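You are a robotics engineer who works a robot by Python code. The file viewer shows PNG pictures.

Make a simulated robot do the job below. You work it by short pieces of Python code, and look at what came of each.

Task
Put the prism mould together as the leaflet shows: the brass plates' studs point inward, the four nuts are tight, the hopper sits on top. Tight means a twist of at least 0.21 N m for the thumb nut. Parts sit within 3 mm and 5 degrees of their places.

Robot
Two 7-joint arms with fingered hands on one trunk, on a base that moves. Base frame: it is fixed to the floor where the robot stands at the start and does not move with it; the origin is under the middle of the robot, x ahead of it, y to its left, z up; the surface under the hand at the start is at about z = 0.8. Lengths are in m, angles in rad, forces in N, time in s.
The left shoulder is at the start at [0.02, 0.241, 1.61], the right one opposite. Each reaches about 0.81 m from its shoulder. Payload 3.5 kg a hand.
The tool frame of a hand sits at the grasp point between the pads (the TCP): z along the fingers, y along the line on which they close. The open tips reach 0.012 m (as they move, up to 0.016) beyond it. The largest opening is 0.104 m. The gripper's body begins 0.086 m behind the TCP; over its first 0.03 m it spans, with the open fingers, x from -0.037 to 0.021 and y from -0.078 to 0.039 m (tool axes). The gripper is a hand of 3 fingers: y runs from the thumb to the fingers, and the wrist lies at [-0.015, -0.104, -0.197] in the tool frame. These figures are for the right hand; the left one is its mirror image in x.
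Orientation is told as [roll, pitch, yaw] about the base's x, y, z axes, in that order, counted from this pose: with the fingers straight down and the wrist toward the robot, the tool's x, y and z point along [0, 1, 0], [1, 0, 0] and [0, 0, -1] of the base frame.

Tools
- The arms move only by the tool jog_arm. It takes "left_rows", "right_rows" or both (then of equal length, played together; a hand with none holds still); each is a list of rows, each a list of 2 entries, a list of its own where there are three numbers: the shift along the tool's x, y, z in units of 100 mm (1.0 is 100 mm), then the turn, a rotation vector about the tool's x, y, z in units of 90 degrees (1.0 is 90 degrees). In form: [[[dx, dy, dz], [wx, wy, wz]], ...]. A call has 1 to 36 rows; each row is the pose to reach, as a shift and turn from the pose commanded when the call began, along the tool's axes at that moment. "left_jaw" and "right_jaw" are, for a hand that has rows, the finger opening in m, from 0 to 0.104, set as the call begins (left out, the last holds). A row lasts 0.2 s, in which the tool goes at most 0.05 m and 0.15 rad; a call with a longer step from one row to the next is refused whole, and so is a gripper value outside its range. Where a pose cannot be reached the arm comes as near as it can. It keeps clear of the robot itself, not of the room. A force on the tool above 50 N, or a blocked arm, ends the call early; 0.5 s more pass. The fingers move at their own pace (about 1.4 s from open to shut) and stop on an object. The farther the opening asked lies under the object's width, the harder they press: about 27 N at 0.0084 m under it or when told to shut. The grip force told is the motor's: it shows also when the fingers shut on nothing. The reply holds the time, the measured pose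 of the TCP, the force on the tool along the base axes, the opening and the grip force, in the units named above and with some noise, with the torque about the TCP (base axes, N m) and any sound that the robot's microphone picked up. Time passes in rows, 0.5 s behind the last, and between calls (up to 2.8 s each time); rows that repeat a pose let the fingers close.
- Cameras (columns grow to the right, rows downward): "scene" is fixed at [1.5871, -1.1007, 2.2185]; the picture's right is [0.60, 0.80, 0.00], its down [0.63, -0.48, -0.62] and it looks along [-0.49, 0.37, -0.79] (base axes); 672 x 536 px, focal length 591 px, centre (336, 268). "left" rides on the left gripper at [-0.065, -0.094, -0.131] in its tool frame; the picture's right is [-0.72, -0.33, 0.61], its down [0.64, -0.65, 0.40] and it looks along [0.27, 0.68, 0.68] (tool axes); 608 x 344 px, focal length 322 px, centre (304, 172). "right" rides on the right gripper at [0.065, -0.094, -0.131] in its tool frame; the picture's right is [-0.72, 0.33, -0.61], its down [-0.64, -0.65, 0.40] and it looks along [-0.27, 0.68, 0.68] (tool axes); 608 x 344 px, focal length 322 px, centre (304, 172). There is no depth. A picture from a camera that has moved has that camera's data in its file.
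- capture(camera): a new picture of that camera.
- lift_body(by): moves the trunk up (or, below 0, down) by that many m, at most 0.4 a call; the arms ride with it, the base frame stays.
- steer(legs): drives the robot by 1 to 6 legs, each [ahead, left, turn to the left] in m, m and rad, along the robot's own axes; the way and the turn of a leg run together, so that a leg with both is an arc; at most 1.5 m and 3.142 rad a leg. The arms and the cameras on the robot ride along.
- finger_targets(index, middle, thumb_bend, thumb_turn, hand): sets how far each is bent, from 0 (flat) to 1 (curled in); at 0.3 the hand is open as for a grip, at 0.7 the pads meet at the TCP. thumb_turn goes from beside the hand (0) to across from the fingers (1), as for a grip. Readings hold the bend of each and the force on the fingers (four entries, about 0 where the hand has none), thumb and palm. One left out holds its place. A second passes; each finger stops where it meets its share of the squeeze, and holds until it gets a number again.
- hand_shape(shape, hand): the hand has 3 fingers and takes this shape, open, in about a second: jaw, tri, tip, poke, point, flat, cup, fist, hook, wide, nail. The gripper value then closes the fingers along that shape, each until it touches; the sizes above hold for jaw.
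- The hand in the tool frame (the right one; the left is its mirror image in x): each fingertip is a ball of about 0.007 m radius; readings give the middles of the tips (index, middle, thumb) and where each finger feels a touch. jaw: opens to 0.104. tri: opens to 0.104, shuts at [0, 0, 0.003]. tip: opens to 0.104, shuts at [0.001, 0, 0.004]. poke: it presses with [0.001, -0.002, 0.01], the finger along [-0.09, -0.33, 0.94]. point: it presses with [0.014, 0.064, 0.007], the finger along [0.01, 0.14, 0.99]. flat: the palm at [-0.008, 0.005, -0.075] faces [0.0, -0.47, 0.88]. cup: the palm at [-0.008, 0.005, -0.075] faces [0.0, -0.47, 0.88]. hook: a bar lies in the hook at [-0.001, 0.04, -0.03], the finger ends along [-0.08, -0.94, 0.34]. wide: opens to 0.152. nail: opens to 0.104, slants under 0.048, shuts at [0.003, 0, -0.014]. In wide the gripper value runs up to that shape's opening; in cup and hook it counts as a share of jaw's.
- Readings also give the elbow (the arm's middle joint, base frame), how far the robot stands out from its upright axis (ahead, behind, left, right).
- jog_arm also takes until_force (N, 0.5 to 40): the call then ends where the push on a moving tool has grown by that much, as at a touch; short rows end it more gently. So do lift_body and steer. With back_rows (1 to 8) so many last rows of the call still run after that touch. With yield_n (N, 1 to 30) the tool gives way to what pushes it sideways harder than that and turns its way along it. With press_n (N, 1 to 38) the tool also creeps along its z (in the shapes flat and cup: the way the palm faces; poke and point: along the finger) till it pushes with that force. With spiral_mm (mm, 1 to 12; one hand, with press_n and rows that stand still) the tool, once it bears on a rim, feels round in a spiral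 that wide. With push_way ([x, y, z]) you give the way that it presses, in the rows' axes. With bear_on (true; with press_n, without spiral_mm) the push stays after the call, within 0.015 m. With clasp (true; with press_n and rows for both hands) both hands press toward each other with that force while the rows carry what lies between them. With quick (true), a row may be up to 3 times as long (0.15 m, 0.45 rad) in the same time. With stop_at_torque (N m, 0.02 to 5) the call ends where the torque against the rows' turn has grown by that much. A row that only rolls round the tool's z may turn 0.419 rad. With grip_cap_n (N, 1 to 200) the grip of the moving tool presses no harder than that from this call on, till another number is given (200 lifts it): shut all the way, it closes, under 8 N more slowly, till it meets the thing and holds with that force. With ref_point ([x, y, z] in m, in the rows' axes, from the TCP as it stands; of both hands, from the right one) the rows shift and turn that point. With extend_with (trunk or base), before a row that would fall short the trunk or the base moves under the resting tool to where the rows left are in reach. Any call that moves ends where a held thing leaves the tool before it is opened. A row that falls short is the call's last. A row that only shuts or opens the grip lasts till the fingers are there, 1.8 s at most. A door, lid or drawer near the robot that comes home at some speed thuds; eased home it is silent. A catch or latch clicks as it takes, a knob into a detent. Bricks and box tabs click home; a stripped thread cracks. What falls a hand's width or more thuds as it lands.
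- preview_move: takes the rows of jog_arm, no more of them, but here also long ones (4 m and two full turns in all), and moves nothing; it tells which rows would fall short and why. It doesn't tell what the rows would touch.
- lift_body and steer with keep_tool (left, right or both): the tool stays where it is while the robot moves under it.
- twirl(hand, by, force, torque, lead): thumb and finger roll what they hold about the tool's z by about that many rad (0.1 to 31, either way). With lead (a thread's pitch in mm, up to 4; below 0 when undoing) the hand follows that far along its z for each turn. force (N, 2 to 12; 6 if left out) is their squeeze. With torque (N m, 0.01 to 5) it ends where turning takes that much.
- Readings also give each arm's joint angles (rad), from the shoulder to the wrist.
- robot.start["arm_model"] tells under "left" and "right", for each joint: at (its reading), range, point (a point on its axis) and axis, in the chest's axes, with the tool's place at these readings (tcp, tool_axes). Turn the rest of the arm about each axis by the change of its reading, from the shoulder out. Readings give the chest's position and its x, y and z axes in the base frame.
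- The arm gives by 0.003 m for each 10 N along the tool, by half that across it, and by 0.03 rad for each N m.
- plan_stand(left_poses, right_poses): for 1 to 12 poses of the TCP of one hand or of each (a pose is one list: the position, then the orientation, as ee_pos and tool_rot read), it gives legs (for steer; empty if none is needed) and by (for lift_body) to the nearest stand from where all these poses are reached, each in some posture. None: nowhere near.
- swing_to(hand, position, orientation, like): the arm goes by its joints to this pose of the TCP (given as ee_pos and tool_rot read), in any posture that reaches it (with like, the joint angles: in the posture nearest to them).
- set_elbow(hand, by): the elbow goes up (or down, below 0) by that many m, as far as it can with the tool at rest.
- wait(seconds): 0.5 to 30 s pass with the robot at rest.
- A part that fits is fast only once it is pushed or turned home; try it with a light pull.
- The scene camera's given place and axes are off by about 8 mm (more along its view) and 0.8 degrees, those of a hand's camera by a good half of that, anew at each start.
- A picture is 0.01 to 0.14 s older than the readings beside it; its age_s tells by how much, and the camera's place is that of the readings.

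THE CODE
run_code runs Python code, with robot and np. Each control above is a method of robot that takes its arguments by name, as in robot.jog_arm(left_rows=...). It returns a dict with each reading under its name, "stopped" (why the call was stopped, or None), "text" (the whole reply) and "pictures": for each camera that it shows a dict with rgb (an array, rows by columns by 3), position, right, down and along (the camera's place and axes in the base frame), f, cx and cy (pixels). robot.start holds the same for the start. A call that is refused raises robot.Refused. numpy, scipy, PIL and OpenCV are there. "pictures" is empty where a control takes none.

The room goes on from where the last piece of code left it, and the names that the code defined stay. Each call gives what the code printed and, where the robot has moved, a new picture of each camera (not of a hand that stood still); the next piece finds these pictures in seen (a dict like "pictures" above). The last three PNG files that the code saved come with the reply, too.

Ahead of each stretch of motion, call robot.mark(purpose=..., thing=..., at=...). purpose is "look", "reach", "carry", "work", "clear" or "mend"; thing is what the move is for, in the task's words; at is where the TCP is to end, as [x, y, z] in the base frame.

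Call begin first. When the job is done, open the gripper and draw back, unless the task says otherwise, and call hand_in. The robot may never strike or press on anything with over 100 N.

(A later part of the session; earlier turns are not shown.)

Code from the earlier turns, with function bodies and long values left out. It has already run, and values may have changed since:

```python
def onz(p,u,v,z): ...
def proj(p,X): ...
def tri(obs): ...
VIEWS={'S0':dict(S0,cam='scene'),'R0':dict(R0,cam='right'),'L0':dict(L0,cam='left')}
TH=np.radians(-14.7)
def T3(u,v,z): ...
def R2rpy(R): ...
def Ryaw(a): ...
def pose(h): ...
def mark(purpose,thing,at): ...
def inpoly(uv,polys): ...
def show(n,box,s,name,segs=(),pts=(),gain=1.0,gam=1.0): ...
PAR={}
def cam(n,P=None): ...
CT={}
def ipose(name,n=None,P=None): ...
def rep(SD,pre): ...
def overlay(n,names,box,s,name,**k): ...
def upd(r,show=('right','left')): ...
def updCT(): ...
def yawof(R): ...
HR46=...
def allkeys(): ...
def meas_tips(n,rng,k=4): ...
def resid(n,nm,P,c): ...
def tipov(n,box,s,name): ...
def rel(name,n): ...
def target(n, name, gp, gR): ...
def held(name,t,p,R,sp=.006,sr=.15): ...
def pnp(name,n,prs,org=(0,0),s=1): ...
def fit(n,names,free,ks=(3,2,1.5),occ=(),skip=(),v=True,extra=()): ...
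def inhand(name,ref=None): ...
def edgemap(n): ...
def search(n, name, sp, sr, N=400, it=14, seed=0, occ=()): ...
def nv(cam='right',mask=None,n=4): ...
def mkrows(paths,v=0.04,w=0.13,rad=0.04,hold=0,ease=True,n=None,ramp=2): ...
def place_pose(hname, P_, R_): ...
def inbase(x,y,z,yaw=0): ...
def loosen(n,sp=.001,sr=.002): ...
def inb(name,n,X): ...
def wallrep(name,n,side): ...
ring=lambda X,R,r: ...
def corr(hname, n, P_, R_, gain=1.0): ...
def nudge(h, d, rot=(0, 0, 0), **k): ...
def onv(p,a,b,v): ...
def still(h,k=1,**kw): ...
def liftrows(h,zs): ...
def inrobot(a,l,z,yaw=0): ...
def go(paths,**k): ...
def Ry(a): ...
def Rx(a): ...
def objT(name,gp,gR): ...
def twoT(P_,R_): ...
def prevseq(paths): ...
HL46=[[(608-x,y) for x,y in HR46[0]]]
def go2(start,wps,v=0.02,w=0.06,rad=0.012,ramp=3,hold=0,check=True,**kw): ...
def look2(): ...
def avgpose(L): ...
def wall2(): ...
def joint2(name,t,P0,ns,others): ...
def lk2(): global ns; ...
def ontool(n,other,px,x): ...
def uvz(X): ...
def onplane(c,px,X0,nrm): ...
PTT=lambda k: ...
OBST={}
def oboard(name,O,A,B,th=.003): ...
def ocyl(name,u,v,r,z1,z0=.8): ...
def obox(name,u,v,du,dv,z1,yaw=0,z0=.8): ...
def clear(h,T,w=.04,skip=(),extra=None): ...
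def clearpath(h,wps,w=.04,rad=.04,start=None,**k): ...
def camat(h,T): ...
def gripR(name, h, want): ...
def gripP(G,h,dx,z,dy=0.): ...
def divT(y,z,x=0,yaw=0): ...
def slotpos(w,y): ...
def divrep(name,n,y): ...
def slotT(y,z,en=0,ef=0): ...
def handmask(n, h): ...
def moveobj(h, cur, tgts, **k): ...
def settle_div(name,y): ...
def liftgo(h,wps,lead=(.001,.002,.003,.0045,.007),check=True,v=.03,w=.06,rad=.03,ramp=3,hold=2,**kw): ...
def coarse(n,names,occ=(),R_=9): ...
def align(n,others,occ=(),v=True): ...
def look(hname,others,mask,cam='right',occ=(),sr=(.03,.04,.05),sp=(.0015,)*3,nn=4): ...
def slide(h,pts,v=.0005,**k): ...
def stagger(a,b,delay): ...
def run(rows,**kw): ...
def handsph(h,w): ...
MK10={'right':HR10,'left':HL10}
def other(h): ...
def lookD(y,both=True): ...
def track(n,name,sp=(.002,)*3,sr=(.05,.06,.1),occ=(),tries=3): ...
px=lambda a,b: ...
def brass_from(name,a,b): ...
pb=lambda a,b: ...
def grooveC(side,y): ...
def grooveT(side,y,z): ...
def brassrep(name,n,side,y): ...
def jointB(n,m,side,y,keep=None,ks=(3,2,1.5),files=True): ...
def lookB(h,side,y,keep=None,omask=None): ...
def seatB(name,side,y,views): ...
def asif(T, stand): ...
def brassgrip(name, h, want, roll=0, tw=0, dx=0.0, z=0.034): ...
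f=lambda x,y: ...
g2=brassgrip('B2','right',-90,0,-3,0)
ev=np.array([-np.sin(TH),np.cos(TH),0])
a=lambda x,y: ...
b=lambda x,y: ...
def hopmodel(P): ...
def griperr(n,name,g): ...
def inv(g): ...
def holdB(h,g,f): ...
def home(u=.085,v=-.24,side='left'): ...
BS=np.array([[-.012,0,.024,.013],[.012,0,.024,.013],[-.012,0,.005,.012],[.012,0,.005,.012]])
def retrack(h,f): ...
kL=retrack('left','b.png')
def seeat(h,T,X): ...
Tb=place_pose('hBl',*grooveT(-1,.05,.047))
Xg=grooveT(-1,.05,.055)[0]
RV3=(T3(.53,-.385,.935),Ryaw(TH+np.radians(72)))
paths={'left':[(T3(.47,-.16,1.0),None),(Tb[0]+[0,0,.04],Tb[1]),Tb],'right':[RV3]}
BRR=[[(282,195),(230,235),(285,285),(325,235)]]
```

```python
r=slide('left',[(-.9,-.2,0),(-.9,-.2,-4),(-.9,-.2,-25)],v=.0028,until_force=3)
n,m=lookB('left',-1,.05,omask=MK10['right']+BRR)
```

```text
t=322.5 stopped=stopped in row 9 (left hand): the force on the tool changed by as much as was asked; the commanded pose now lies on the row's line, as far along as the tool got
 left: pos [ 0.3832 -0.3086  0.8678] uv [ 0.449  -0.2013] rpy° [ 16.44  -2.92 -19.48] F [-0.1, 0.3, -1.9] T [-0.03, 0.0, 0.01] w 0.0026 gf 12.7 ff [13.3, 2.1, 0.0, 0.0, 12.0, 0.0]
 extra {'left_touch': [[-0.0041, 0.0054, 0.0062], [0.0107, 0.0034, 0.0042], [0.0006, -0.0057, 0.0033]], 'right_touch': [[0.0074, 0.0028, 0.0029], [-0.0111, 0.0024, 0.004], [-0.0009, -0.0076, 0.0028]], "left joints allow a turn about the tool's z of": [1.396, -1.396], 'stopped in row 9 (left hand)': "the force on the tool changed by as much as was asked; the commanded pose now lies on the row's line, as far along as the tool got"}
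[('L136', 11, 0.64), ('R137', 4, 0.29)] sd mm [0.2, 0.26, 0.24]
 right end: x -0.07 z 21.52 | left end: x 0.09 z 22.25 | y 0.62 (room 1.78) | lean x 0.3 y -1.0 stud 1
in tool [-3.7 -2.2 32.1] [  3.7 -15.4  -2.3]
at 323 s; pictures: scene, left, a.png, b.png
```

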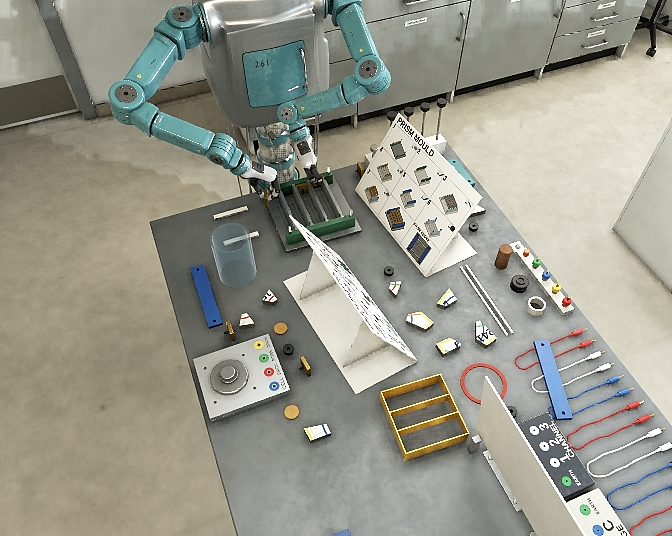

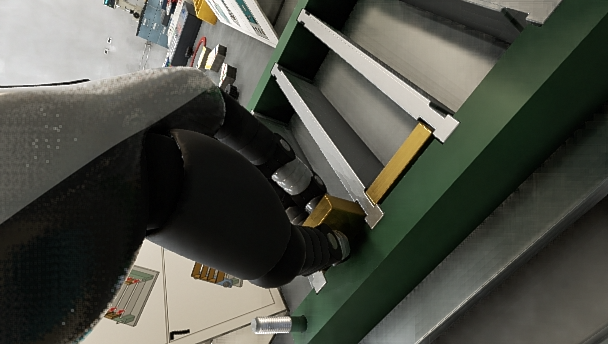

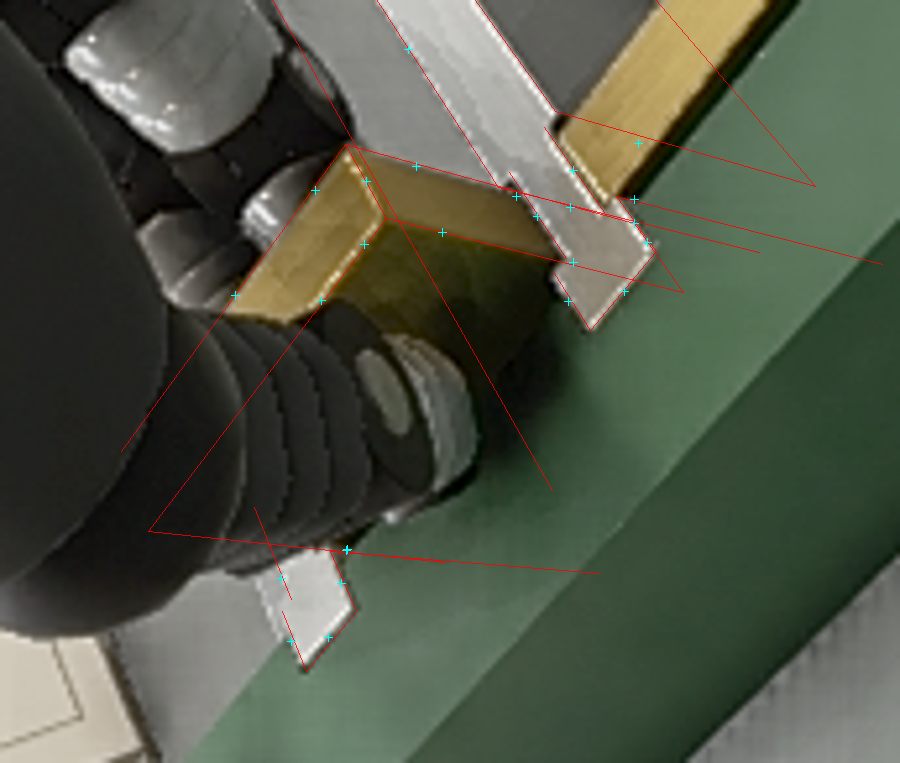

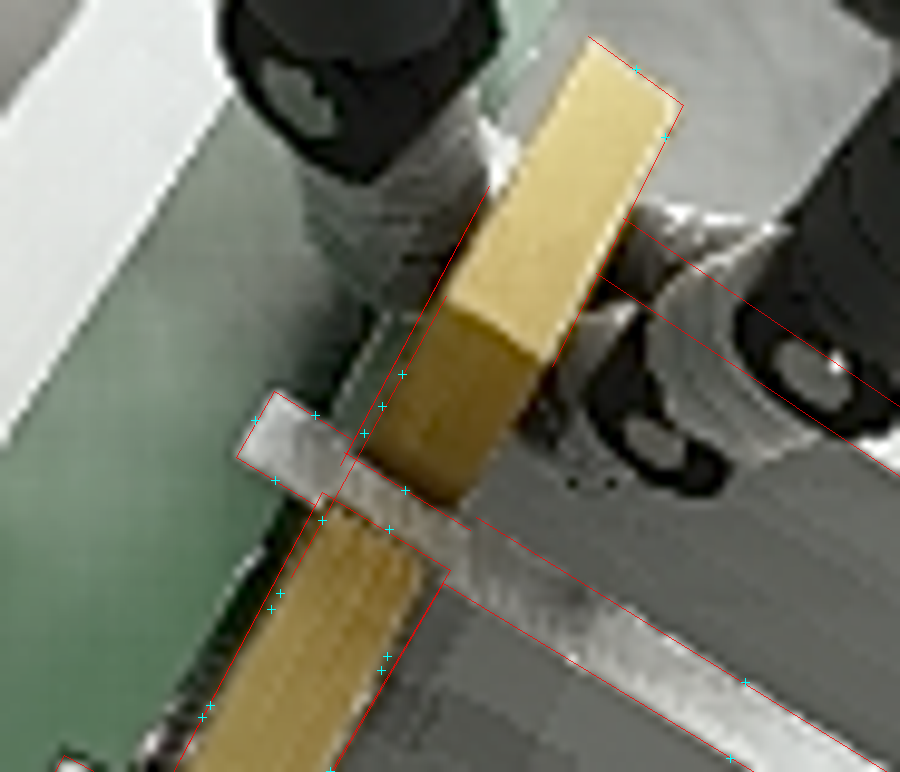

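```python
p,R=inv(g2);held('hBr','brass',np.array([0,-.0028,.0338]),R,sp=.002,sr=.06)
q=nv('right',MK10['right'],4);fit(q,['hBr'],['o.hBr.'],ks=(2.5,2,1.5));inhand('hBr');kR=q
Tb=place_pose('hBr',*grooveT(-1,-.05,.047));print(uvz(Tb[0]),np.degrees(R2rpy(Tb[1]))-[0,0,np.degrees(TH)])
LV3=(T3(.525,-.145,.925),Ryaw(TH+np.radians(-75)));print(seeat('left',LV3,grooveT(-1,-.05,.06)[0]))
pl,Rl=pose('left')
wl=[(pl+[0,0,.003],Rl),(pl+[0,0,.045],Rl),LV3];wr=[(Tb[0]+[0,0,.035]-ev*.015,Tb[1]),Tb]
print(clearpath('left',wl,.024,rad=.02),clearpath('right',wr,.01,rad=.03,extra=BS))
rl=mkrows({'left':wl},v=.025,w=.12,rad=.02,ramp=3);rl['left_rows']=liftrows('left',(.0005,.001))+rl['left_rows']
rr=mkrows({'right':wr},v=.025,w=.12,rad=.03,ramp=3,hold=2)
rows=stagger(rl,rr,6);print(len(rows['left_rows']))
mark('carry','brass plate',Tb[0])
r=run(rows,left_jaw=.022)
n,m=lookB('right',-1,-.05)
```

```text
R138:hBr n13 med0.40 out0
hBr in tool mm [ 0.52 -2.11 34.94] rot° about tool axes [1.1  1.19 1.15]
[ 0.4487 -0.2969  0.8954] [-1.1996 -1.0872  2.3806]
[397.  46. 262.]
[(0.003, 'wall-1', 10), (0.0356, 'post-11', 10), (0.0824, 'leaf1', 17), (0.1122, 'post-1-1', 14)] [(0.0071, 'wall-1', 21), (0.0192, 'post-1-1', 20), (0.0876, 'post1-1', 20), (0.1216, 'post-11', 21)]
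22
t=329.2 stopped=None
 left: pos [ 0.4733 -0.2732  0.9244] uv [ 0.5271 -0.1442] rpy° [  0.29   0.23 -89.55] F [0.0, 0.7, -0.3] T [-0.04, 0.0, 0.01] w 0.0217 gf 0.0 ff [0.0, 0.0, 0.1, 0.0, 0.0, 0.0]
 right: pos [ 0.3575 -0.401   0.8953] uv [ 0.4476 -0.2972] rpy° [ -1.43  -1.32 -12.38] F [-0.1, -0.2, -0.4] T [-0.04, 0.01, 0.01] w 0.0036 gf 13.0 ff [6.2, 5.6, 0.0, 0.1, 12.0, 0.1]
 extra {'left_mean force': [-0.15, 0.15, -0.01], 'right_mean force': [-0.49, -0.15, -1.22], 'right_touch': [[0.006, 0.0045, 0.004], [-0.0112, 0.0002, 0.0032], [-0.0002, -0.0077, 0.003]], "left joints allow a turn about the tool's z of": [2.618, -1.92], "right joints allow a turn about the tool's z of": [0.524, -1.396]}
[('R139', 11, 0.48), ('L140', 6, 0.41)] sd mm [0.14, 0.15, 0.22]
 right end: x -2.32 z 49.60 | left end: x 1.52 z 47.46 | y -1.24 (room 1.78) | lean x 0.4 y 2.9 stud 1
in tool [-0.4 -3.5 33.5] [ 1.8 -1.6  9.3]
at 329 s; pictures: scene, right, left, a.png, b.png
```

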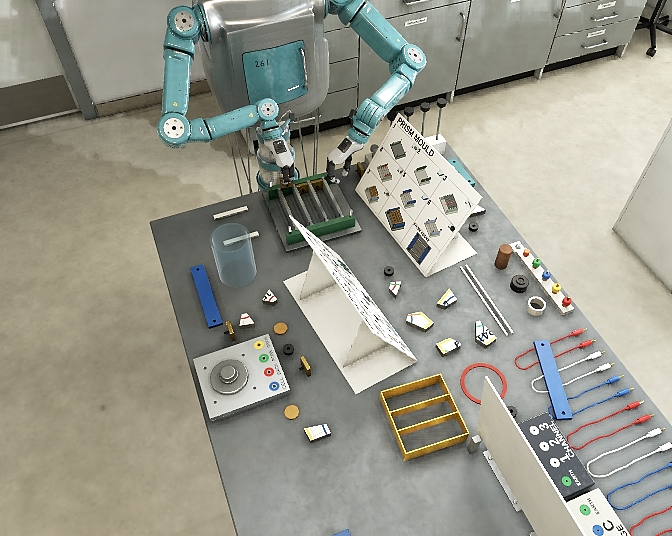

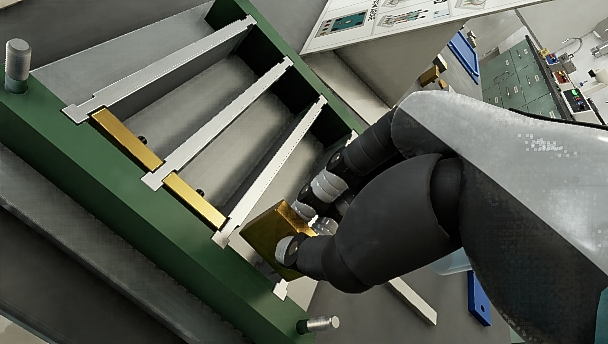

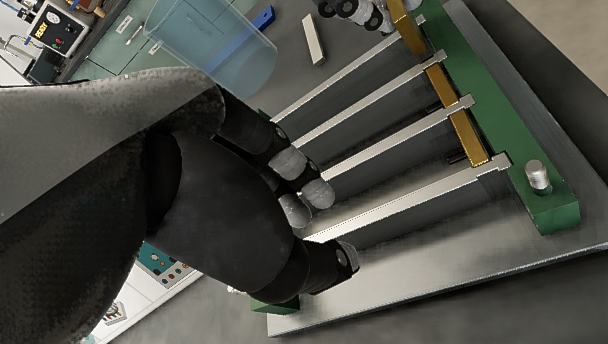

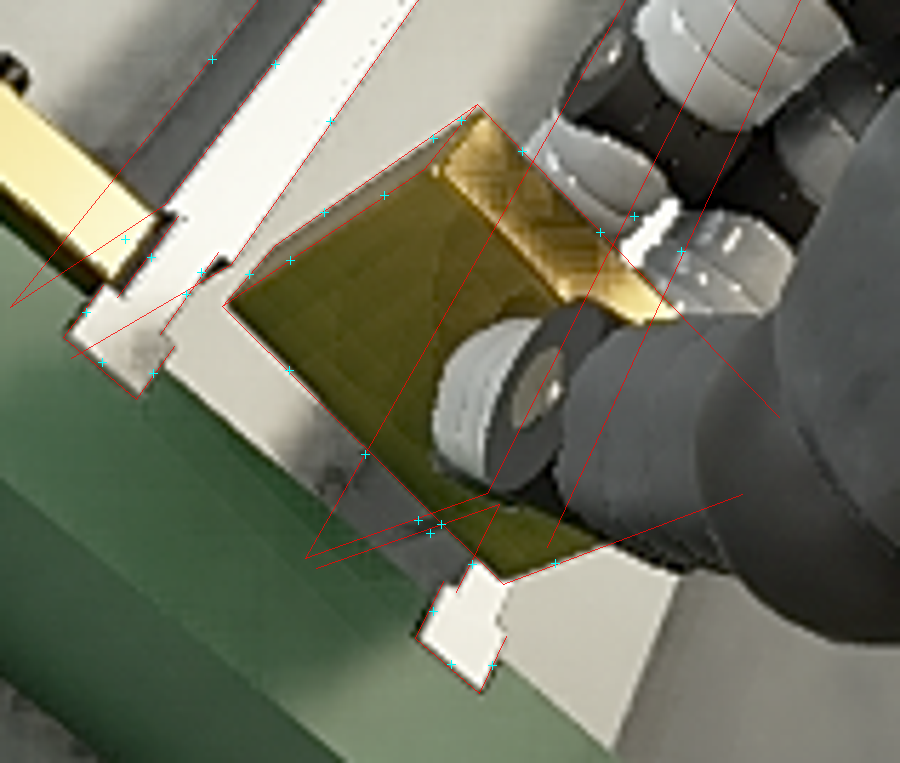

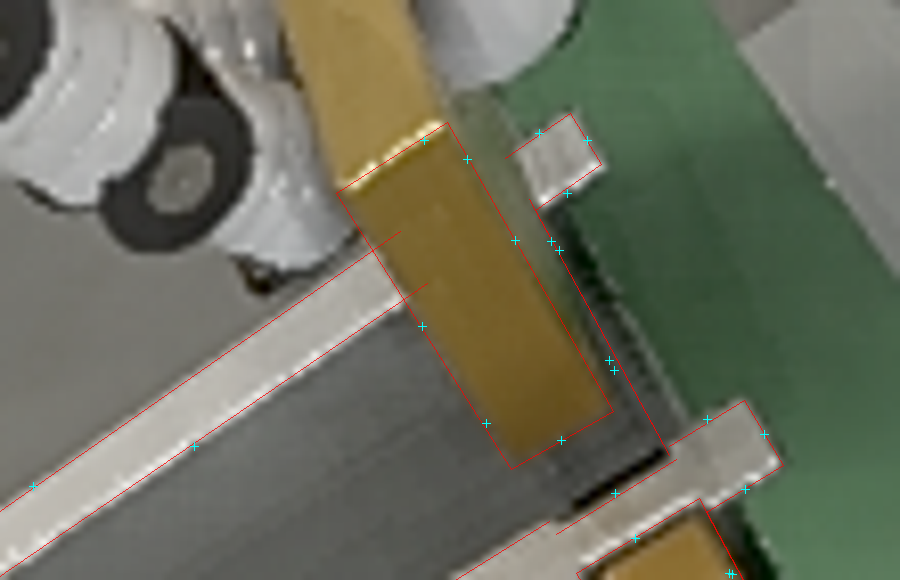

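```python
jointB(n,m,-1,-.05,files=False)
r=moveobj('right',ipose('JB'),[grooveT(-1,-.05,.0465),grooveT(-1,-.05,.042)],v=.002,w=.03,rad=.001,ramp=1,hold=1,check=False)
n,m=lookB('right',-1,-.05)
```

```text
[('R139', 12, 0.51), ('L140', 6, 0.23)] sd mm [0.14, 0.15, 0.22]
 right end: x -2.33 z 49.66 | left end: x 1.44 z 47.52 | y -1.23 (room 1.78) | lean x 0.5 y 2.9 stud 1
in tool [-0.3 -3.5 33.4] [ 2.  -1.6  9.2]
t=330.9 stopped=None
 right: pos [ 0.3602 -0.4006  0.89  ] uv [ 0.4501 -0.2961] rpy° [ 1.49 -2.01 -7.45] F [0.2, -0.6, -1.6] T [0.0, 0.0, -0.01] w 0.0041 gf 12.5 ff [6.2, 6.2, 0.0, 0.1, 12.4, 0.1]
 extra {'right_touch': [[0.0049, 0.0035, 0.0039], [-0.0112, 0.001, 0.0025], [-0.0008, -0.0071, 0.0017]], "right joints allow a turn about the tool's z of": [0.698, -1.396]}
[('R141', 10, 0.85), ('L142', 7, 0.36)] sd mm [0.15, 0.15, 0.21]
 right end: x 1.79 z 41.59 | left end: x 0.73 z 41.98 | y -0.04 (room 1.78) | lean x -0.7 y -0.5 stud 1
in tool [-0.7 -3.  34. ] [ 1.3 -1.2  7.6]
at 331 s; pictures: scene, right, a.png, b.png
```

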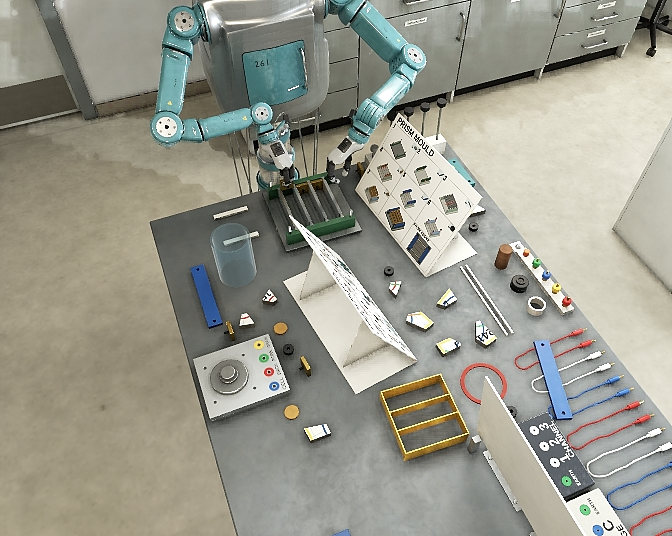

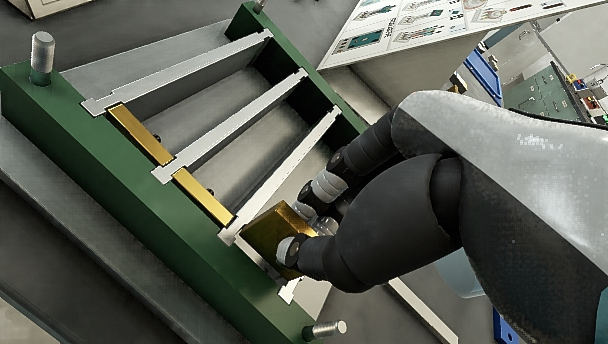

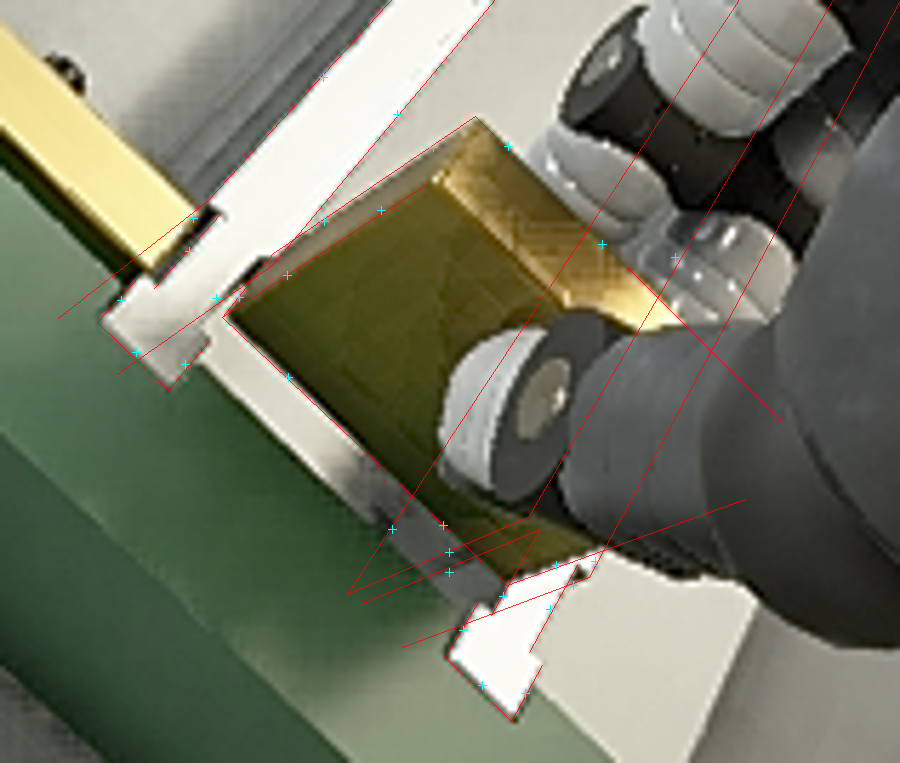

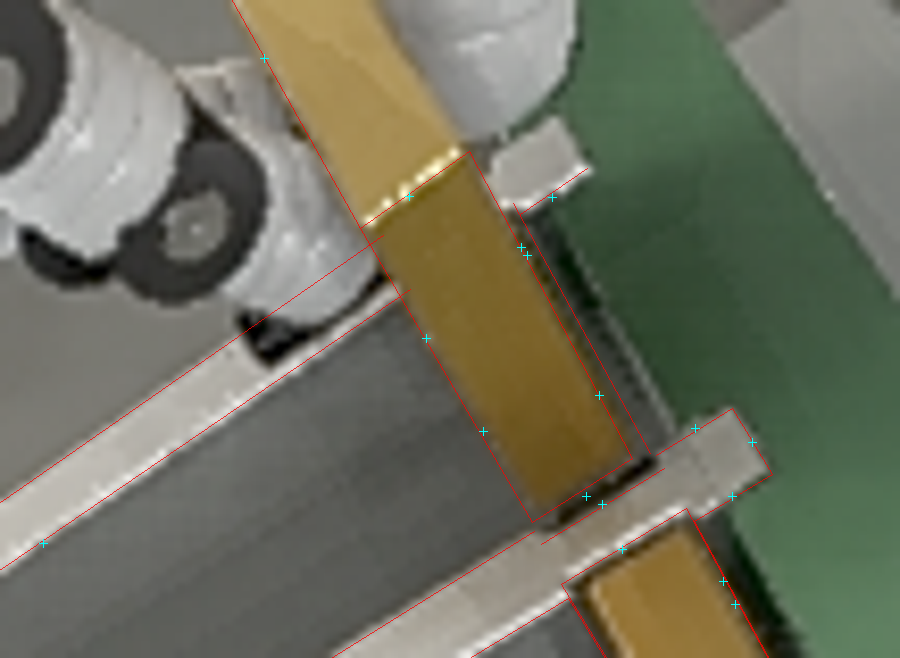

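```python
def insertB(h,side,y,gain=.85,zend=.0165):
    cur=ipose('JB');z0=inb('JB',None,[0,0,0])[2];tg=[]
    for z in(max(z0-.0008,.0405) if z0>.0405 else z0,.036,zend):
        P_,R_=grooveT(side,y,z);P0=grooveT(side,y,z0)[0];tg.append((P_+(1-gain)*(cur[0]-P0),R_))
    return moveobj(h,cur,tg,v=.0028,w=.015,rad=.0005,ramp=2,check=False,until_force=3)
r=insertB('right',-1,-.05)
n,m=lookB('right',-1,-.05)
```

```text
t=334.4 stopped=stopped in row 13 (right hand): the force on the tool changed by as much as was asked; the commanded pose now lies on the row's line, as far along as the tool got
 right: pos [ 0.36   -0.4007  0.8665] uv [ 0.4499 -0.2962] rpy° [ 1.43 -1.09 -8.48] F [-0.6, -1.0, -0.3] T [-0.02, 0.0, -0.01] w 0.004 gf 13.1 ff [6.5, 6.3, 0.1, 0.1, 14.9, 0.1]
 extra {'right_touch': [[0.0053, 0.0038, 0.0034], [-0.0114, 0.0025, 0.0027], [-0.001, -0.008, 0.0039]], "right joints allow a turn about the tool's z of": [1.396, -1.396], 'stopped in row 13 (right hand)': "the force on the tool changed by as much as was asked; the commanded pose now lies on the row's line, as far along as the tool got"}
[('R143', 7, 0.85), ('L144', 8, 1.08)] sd mm [0.27, 0.32, 0.23]
 right end: x -1.34 z 17.59 | left end: x -0.80 z 17.52 | y 0.38 (room 1.78) | lean x 2.3 y 0.1 stud 1
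in tool [-1.1 -4.2 34.3] [ 3.5 -1.4  8.8]
at 334 s; pictures: scene, right, a.png, b.png
```

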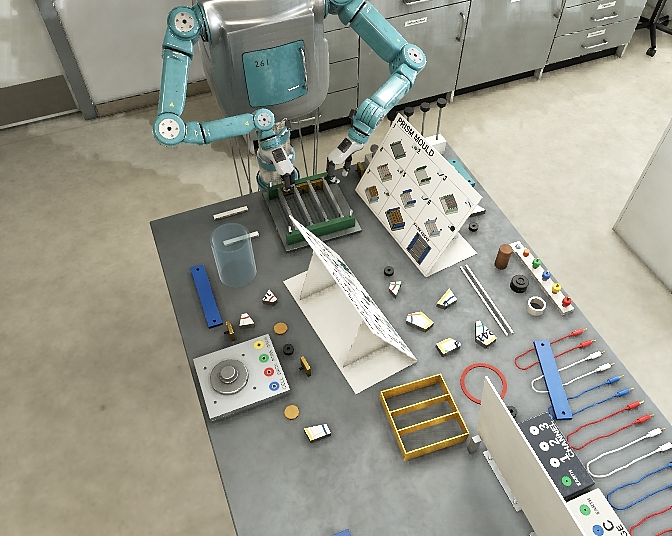

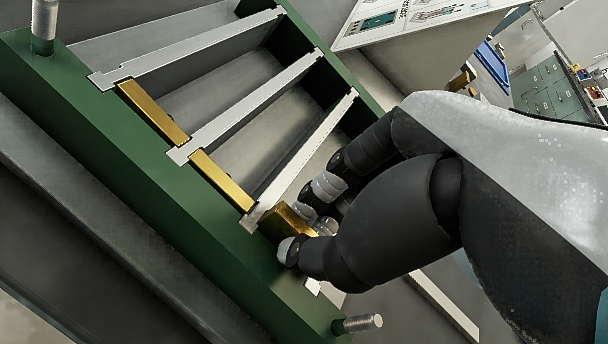

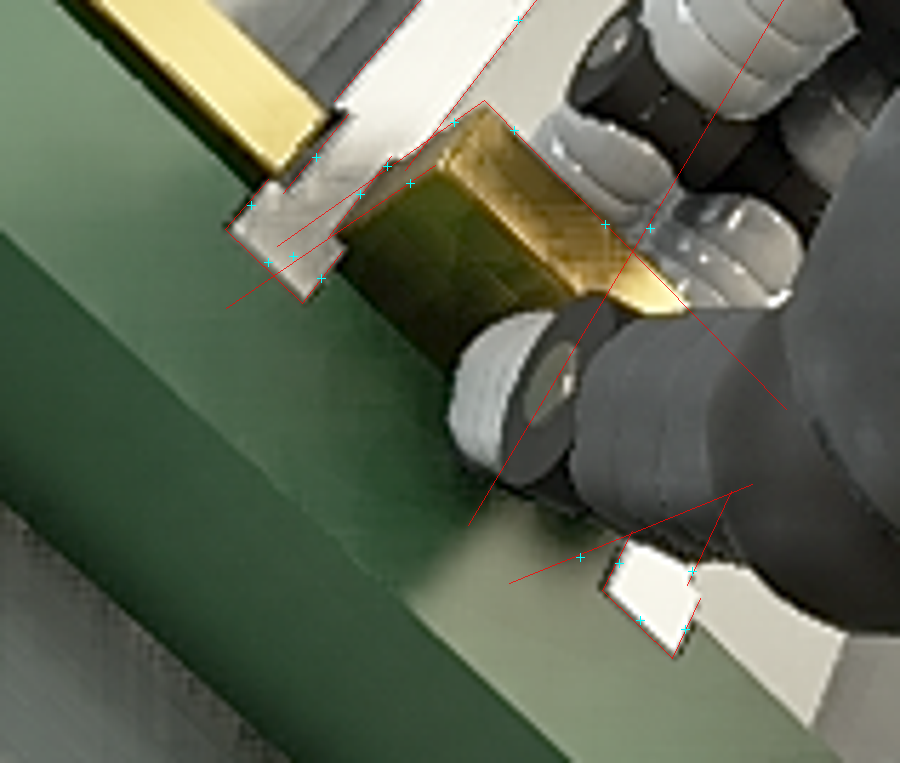

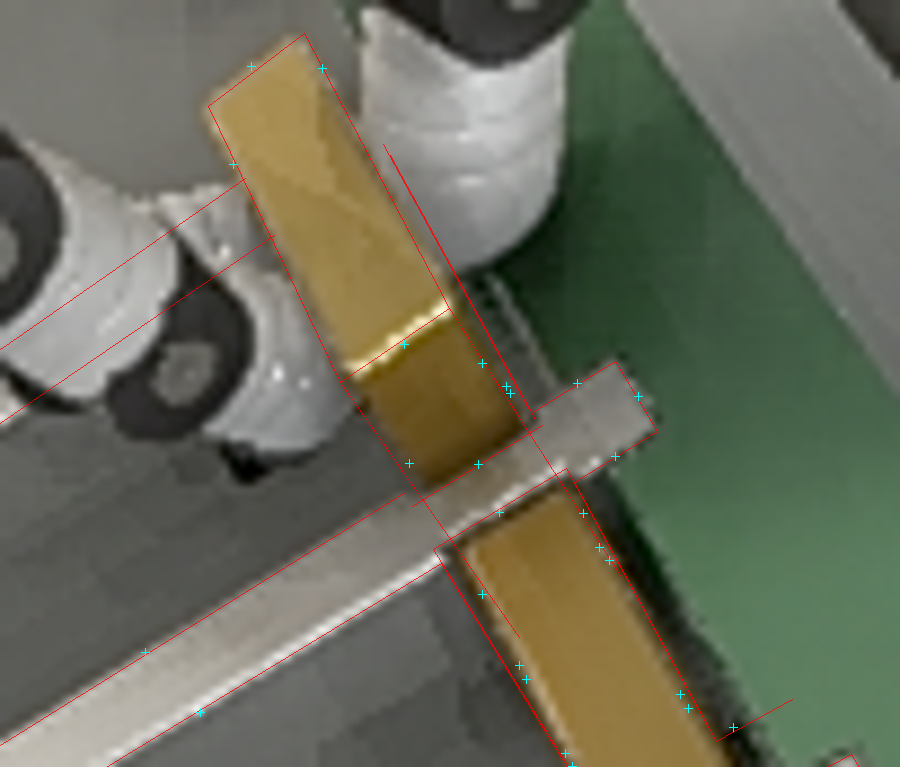

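```python
print(uvz(ipose('B1')[0]),np.degrees(yawof(ipose('B1')[1])-TH))
for k in('silver','block','rod0','knob0','leaf1'):print(k,uvz(OBST[k][0]).round(3),OBST[k][2].round(3),OBST[k][3])
for h in('left','right'):
    for want in(90,-90):
        g=brassgrip('B1',h,want,0,0,0);T=objT('B1',*g);print(h,want,np.degrees(R2rpy(T[1])[2]-TH).round(1),clear(h,T,.028))
        prevseq({h:[(T[0]+[0,0,.08],T[1]),T]})
show('R101',(240,0,340,60),10,'a.png',gam=.6);show('R122',(290,100,380,170),10,'b.png',gam=.7)
```

```text
[ 0.4241 -0.0275  0.8001] 177.00985330275336
silver [0.419 0.023 0.851] [0.    0.    0.051] 0.017
block [0.425 0.16  0.828] [0.023 0.16  0.028] 0
rod0 [0.416 0.081 0.9  ] [0.  0.  0.1] 0.004
knob0 [0.416 0.081 1.006] [0.    0.    0.011] 0.018
leaf1 [0.692 0.025 0.935] [0.212 0.149 0.003] 0
left 90 87.0 [(-0.011, 'silver', 7), (-0.0085, 'block', 2), (0.035, 'leaf1', 8)]
left hand would fall short: row 1 (row 1: joint 6, 7 at its end (1 is at the shoulder); short by 0.006 m and 0.087 rad; another posture of the arm reaches the last pose; with extend_with the robot looks for a place from which the rows are in reach)
left fingertips at the last pose, as now bent (base frame): [[0.414, -0.119, 0.828], [0.398, -0.114, 0.829], [0.397, -0.152, 0.83]]
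left -90 -93.0 [(-0.027, 'knob0', 17), (-0.014, 'silver', 12), (-0.0127, 'leaf1', 17)]
every row is in reach
left fingertips at the last pose, as now bent (base frame): [[0.391, -0.15, 0.828], [0.408, -0.155, 0.829], [0.408, -0.116, 0.83]]
right 90 87.0 [(-0.011, 'silver', 6), (-0.0085, 'block', 2), (0.0244, 'leaf1', 14)]
right hand would fall short: row 2 (row 2: the arm would meet the other arm; short by 0.068 m and 0.0 rad; another posture of the arm reaches the last pose; with extend_with the robot looks for a place from which the rows are in reach)
right fingertips at the last pose, as now bent (base frame): [[0.401, -0.125, 0.828], [0.415, -0.132, 0.829], [0.4, -0.146, 0.829]]
right -90 -93.0 [(-0.0309, 'knob0', 17), (-0.0149, 'rod0', 17), (-0.014, 'silver', 12)]
right hand would fall short: row 1, 2 (row 1: joint 2, 6 at its end (1 is at the shoulder); short by 0.103 m and 0.646 rad; no clear posture reaches the last pose from here; it does with the base 0.0 m ahead and 0.2 to the left; with extend_with the robot looks for a place from which the rows are in reach)
right fingertips at the last pose, as now bent (base frame): [[0.405, -0.143, 0.828], [0.391, -0.136, 0.829], [0.406, -0.122, 0.829]]
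at 334 s; pictures: scene, a.png, b.png
```

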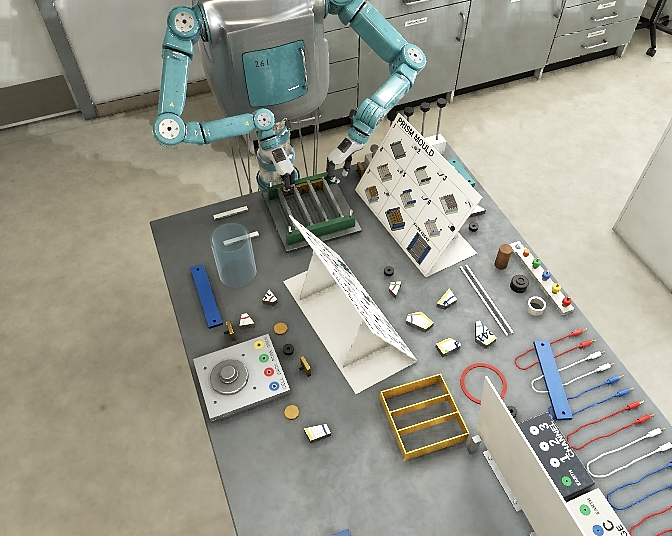

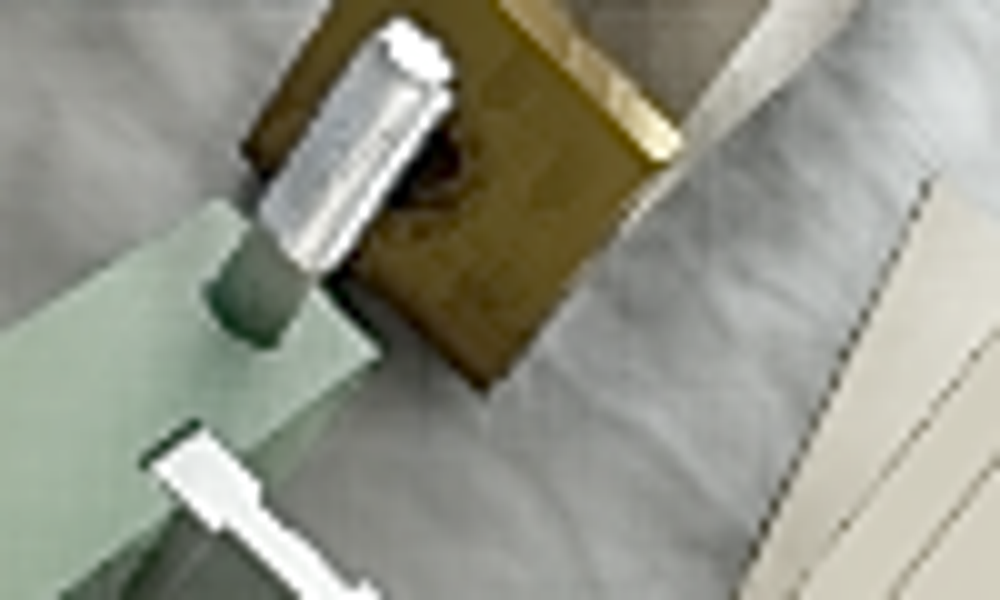

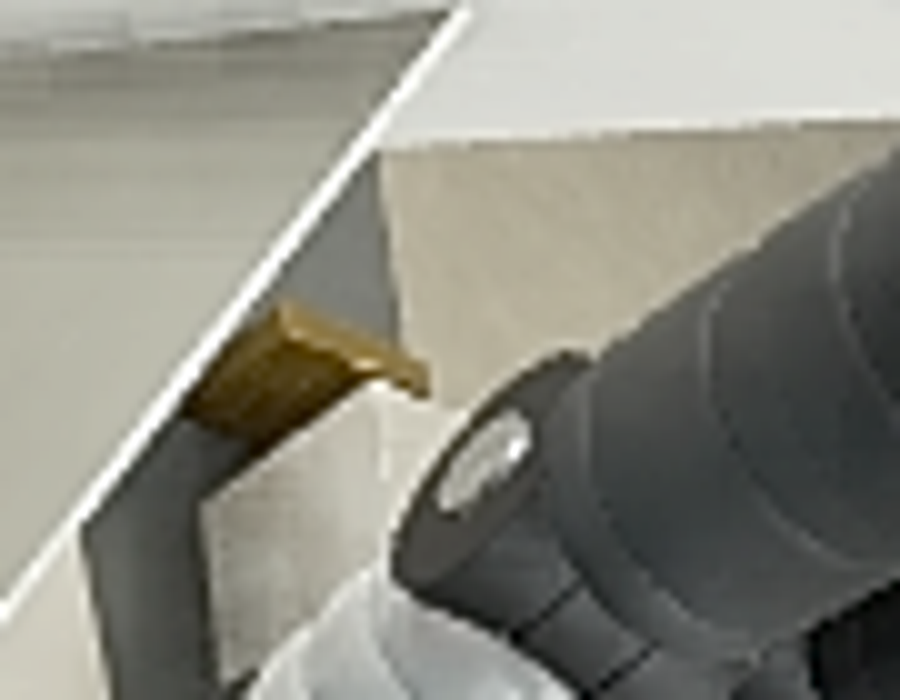

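```python
Xb=ipose('B1')[0]+[0,0,.04];cand=[]
for q in VIEWS:
    if VIEWS[q]['cam']=='scene' or f'v.{q}.0' not in PAR:continue
    c_=cam(q);z=(Xb-c_['position'])@c_['along']
    if z>.03:
        uv=proj(c_,Xb)
        if 10<uv[0]<598 and 15<uv[1]<334 and not inpoly([uv],VIEWS[q].get('mask',[]) or (HR46 if VIEWS[q]['cam']=='right' else HL46)).any():cand.append((q,uv.round(),round(z,2),uvz(c_['position']).round(2)))
for c_ in cand:print(c_)
show('S0',(340,90,480,210),8,'a.png')
```

```text
('R0', array([ 55., 115.]), np.float64(0.35), array([ 0.28, -0.21,  1.22]))
('L0', array([491., 168.]), np.float64(0.42), array([ 0.21, -0.02,  1.27]))
('L1', array([457., 114.]), np.float64(0.32), array([ 0.21, -0.02,  1.13]))
('R49', array([219.,  38.]), np.float64(0.28), array([ 0.47, -0.27,  1.02]))
('R51', array([228.,  32.]), np.float64(0.27), array([ 0.47, -0.27,  1.01]))
('R56', array([249.,  17.]), np.float64(0.31), array([ 0.47, -0.32,  1.02]))
('R68', array([21., 85.]), np.float64(0.38), array([ 0.35, -0.47,  1.1 ]))
('R70', array([21., 85.]), np.float64(0.38), array([ 0.35, -0.47,  1.1 ]))
('R72', array([21., 84.]), np.float64(0.38), array([ 0.35, -0.47,  1.1 ]))
('R74', array([21., 85.]), np.float64(0.38), array([ 0.35, -0.47,  1.1 ]))
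('R76', array([21., 85.]), np.float64(0.38), array([ 0.35, -0.47,  1.1 ]))
('R78', array([21., 85.]), np.float64(0.38), array([ 0.35, -0.47,  1.1 ]))
('R80', array([21., 85.]), np.float64(0.38), array([ 0.35, -0.47,  1.11]))
('R81', array([276.,  37.]), np.float64(0.38), array([ 0.48, -0.38,  1.06]))
('R122', array([327., 134.]), np.float64(0.72), array([0.86, 0.37, 1.27]))
at 334 s; pictures: a.png
```

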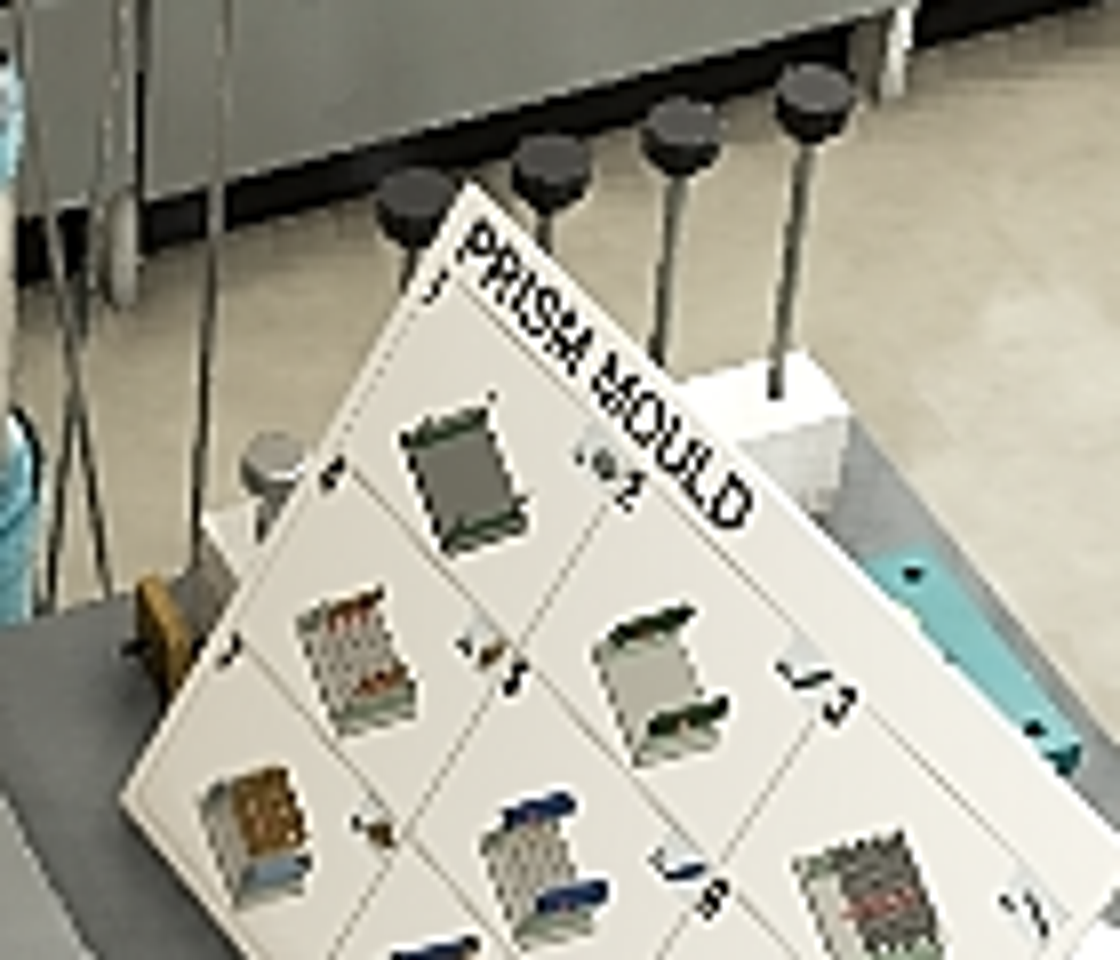

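```python
overlay('L1',[],(380,50,500,190),7,'a.png',gam=.8);overlay('R0',[],(0,40,110,160),8,'b.png',gam=.8);overlay('R81',[],(235,0,335,70),10,'c.png',gam=.7)
```

```text
at 334 s; pictures: a.png, b.png, c.png
```

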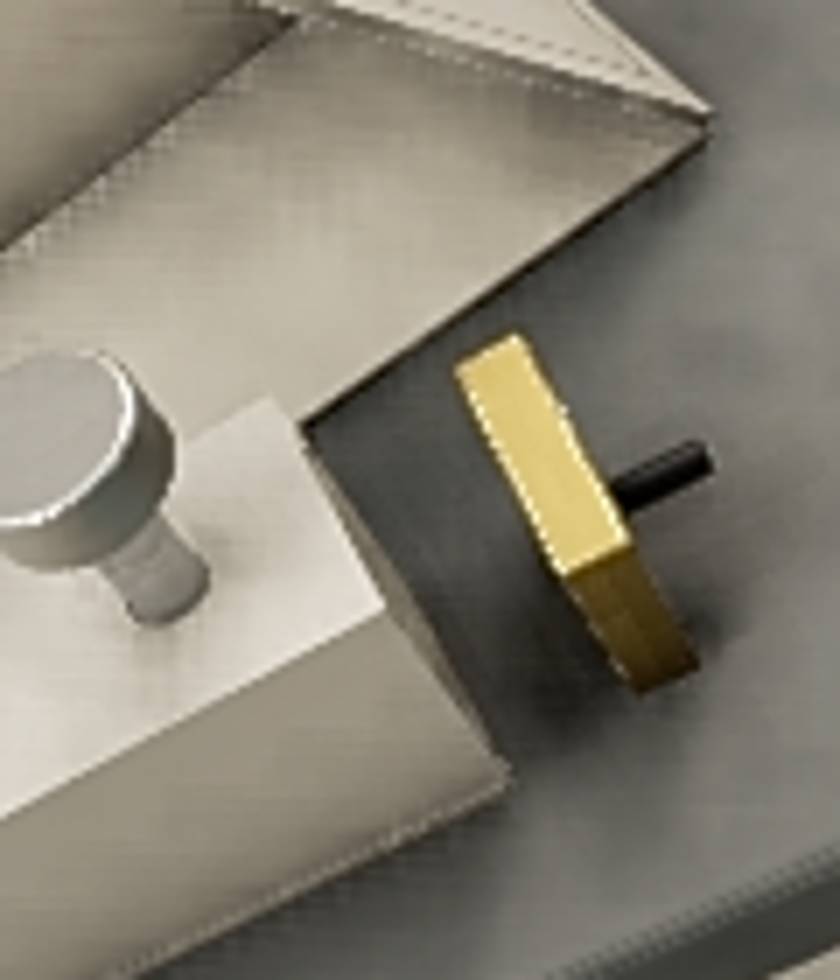

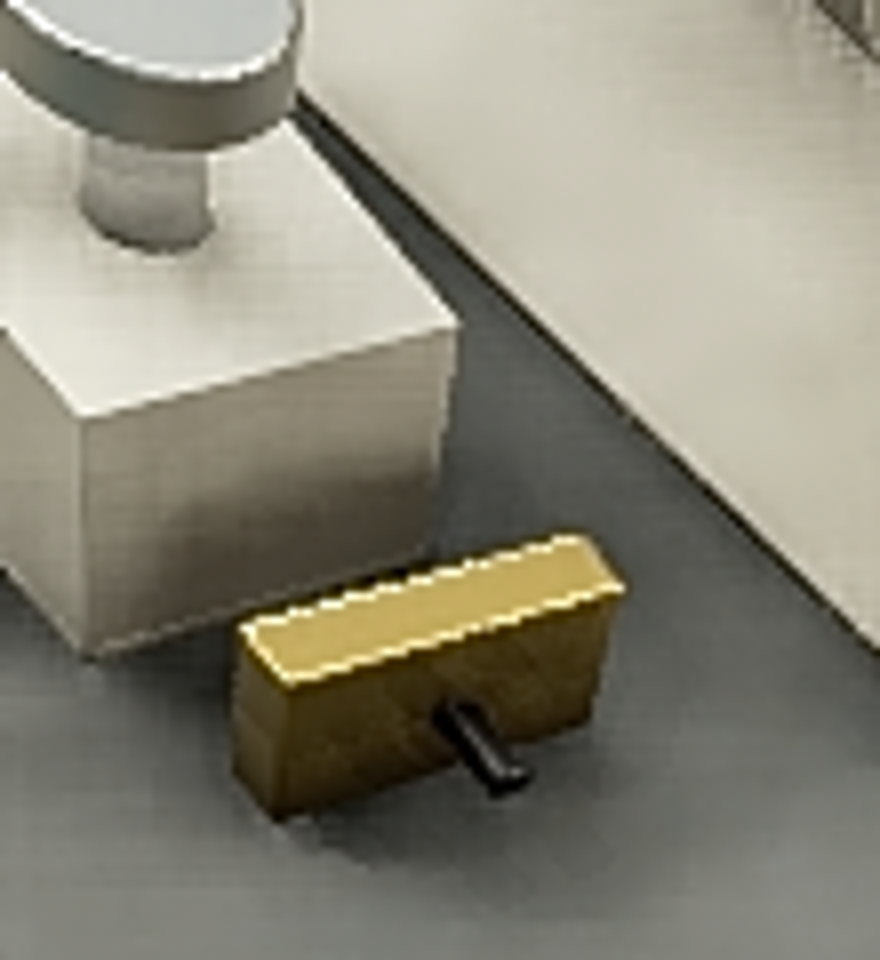

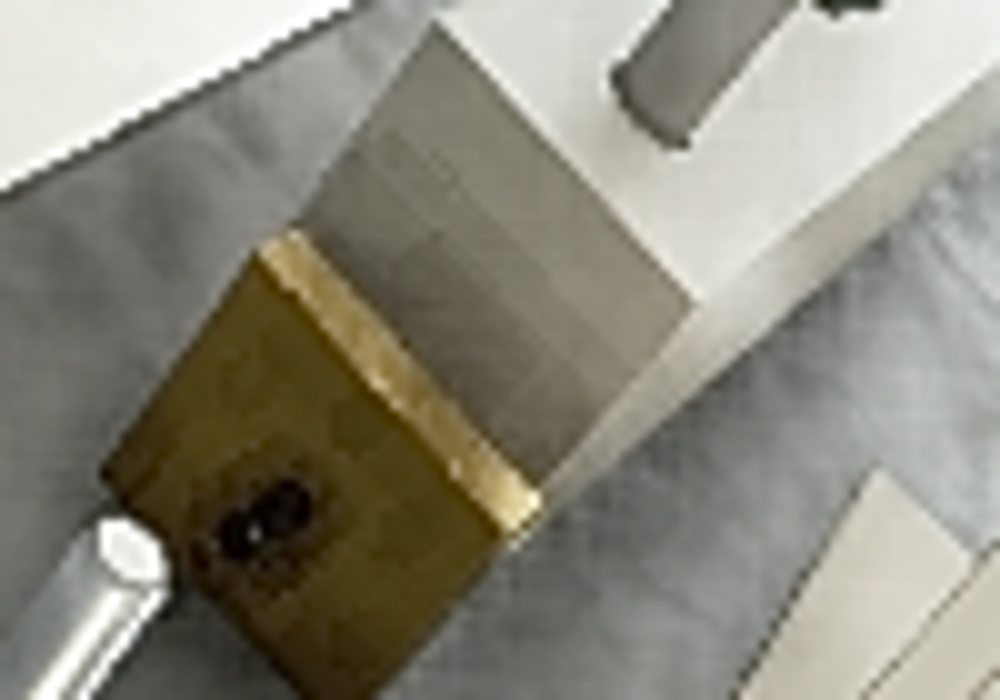

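```python
a=lambda x,y:(cam('L1'),380+x/7,50+y/7);b=lambda x,y:(cam('R0'),x/8,40+y/8);c_=lambda x,y:(cam('R81'),235+x/10,y/10)
for nm,ob in (('near top',[a(384,604),b(82,418),c_(437,18)]),('far top',[a(270,396),b(460,322),c_(700,303)]),('near bot',[a(512,778),b(88,660)]),('plate near back top',[a(563,578),b(236,624),c_(297,226)]),('plate far front top',[a(520,332),b(626,588),c_(510,538)]),('stem',[a(168,590),b(150,212),c_(652,108)]),('leaf corner',[a(712,118)]),('stud tip',[a(706,455),b(512,778),c_(243,535)])):
    if len(ob)>1:X_,e=tri(ob);print(nm,uvz(X_).round(4),np.round(e,1).tolist())
    else:print(nm,uvz(onz(*ob[0],.802)).round(4))
for z in(.885,.89,.895,.9):print(z,uvz(onz(*a(45,436),z)).round(4),uvz(onz(*a(133,410),z)).round(4),uvz(onz(*b(190,80),z)).round(4))
p,R=ipose('B1');print([uvz(p+R@np.array([s*.0212,-.0049,.0387])).round(4) for s in(1,-1)])
```

```text
near top [ 0.3987 -0.0011  0.8593] [[0.2, 0.3], [0.4, 0.1], [0.2, -0.1]]
far top [ 0.4423 -0.0007  0.8591] [[-0.1, -0.1], [-0.2, 0.2], [0.1, 0.0]]
near bot [ 0.3984 -0.0016  0.8031] [[0.3, 0.2], [0.2, -0.3]]
plate near back top [ 0.4033 -0.0215  0.8386] [[-0.3, -0.1], [0.0, 0.2], [-0.0, -0.1]]
plate far front top [ 0.4458 -0.0336  0.8382] [[-0.4, 0.1], [0.2, 0.3], [-0.0, -0.2]]
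stem [0.4205 0.0241 0.8588] [[-0.2, -0.3], [-0.4, 0.2], [0.0, 0.1]]
leaf corner [ 0.4939 -0.0762  0.802 ]
stud tip [ 0.4235 -0.046   0.8198] [[-0.6, -0.2], [-0.1, 0.6], [0.0, -0.1]]
0.885 [0.4351 0.0263 0.885 ] [0.4305 0.0139 0.885 ] [0.4243 0.0228 0.885 ]
0.89 [0.4305 0.0253 0.89  ] [0.426  0.0132 0.89  ] [0.422  0.0193 0.89  ]
0.895 [0.4259 0.0244 0.895 ] [0.4215 0.0124 0.895 ] [0.4198 0.0157 0.895 ]
0.9 [0.4213 0.0234 0.9   ] [0.4169 0.0117 0.9   ] [0.4176 0.0122 0.9   ]
[array([ 0.4032, -0.0215,  0.8388]), array([ 0.4456, -0.0238,  0.8388])]
at 334 s; pictures: none, as the robot has not moved
```

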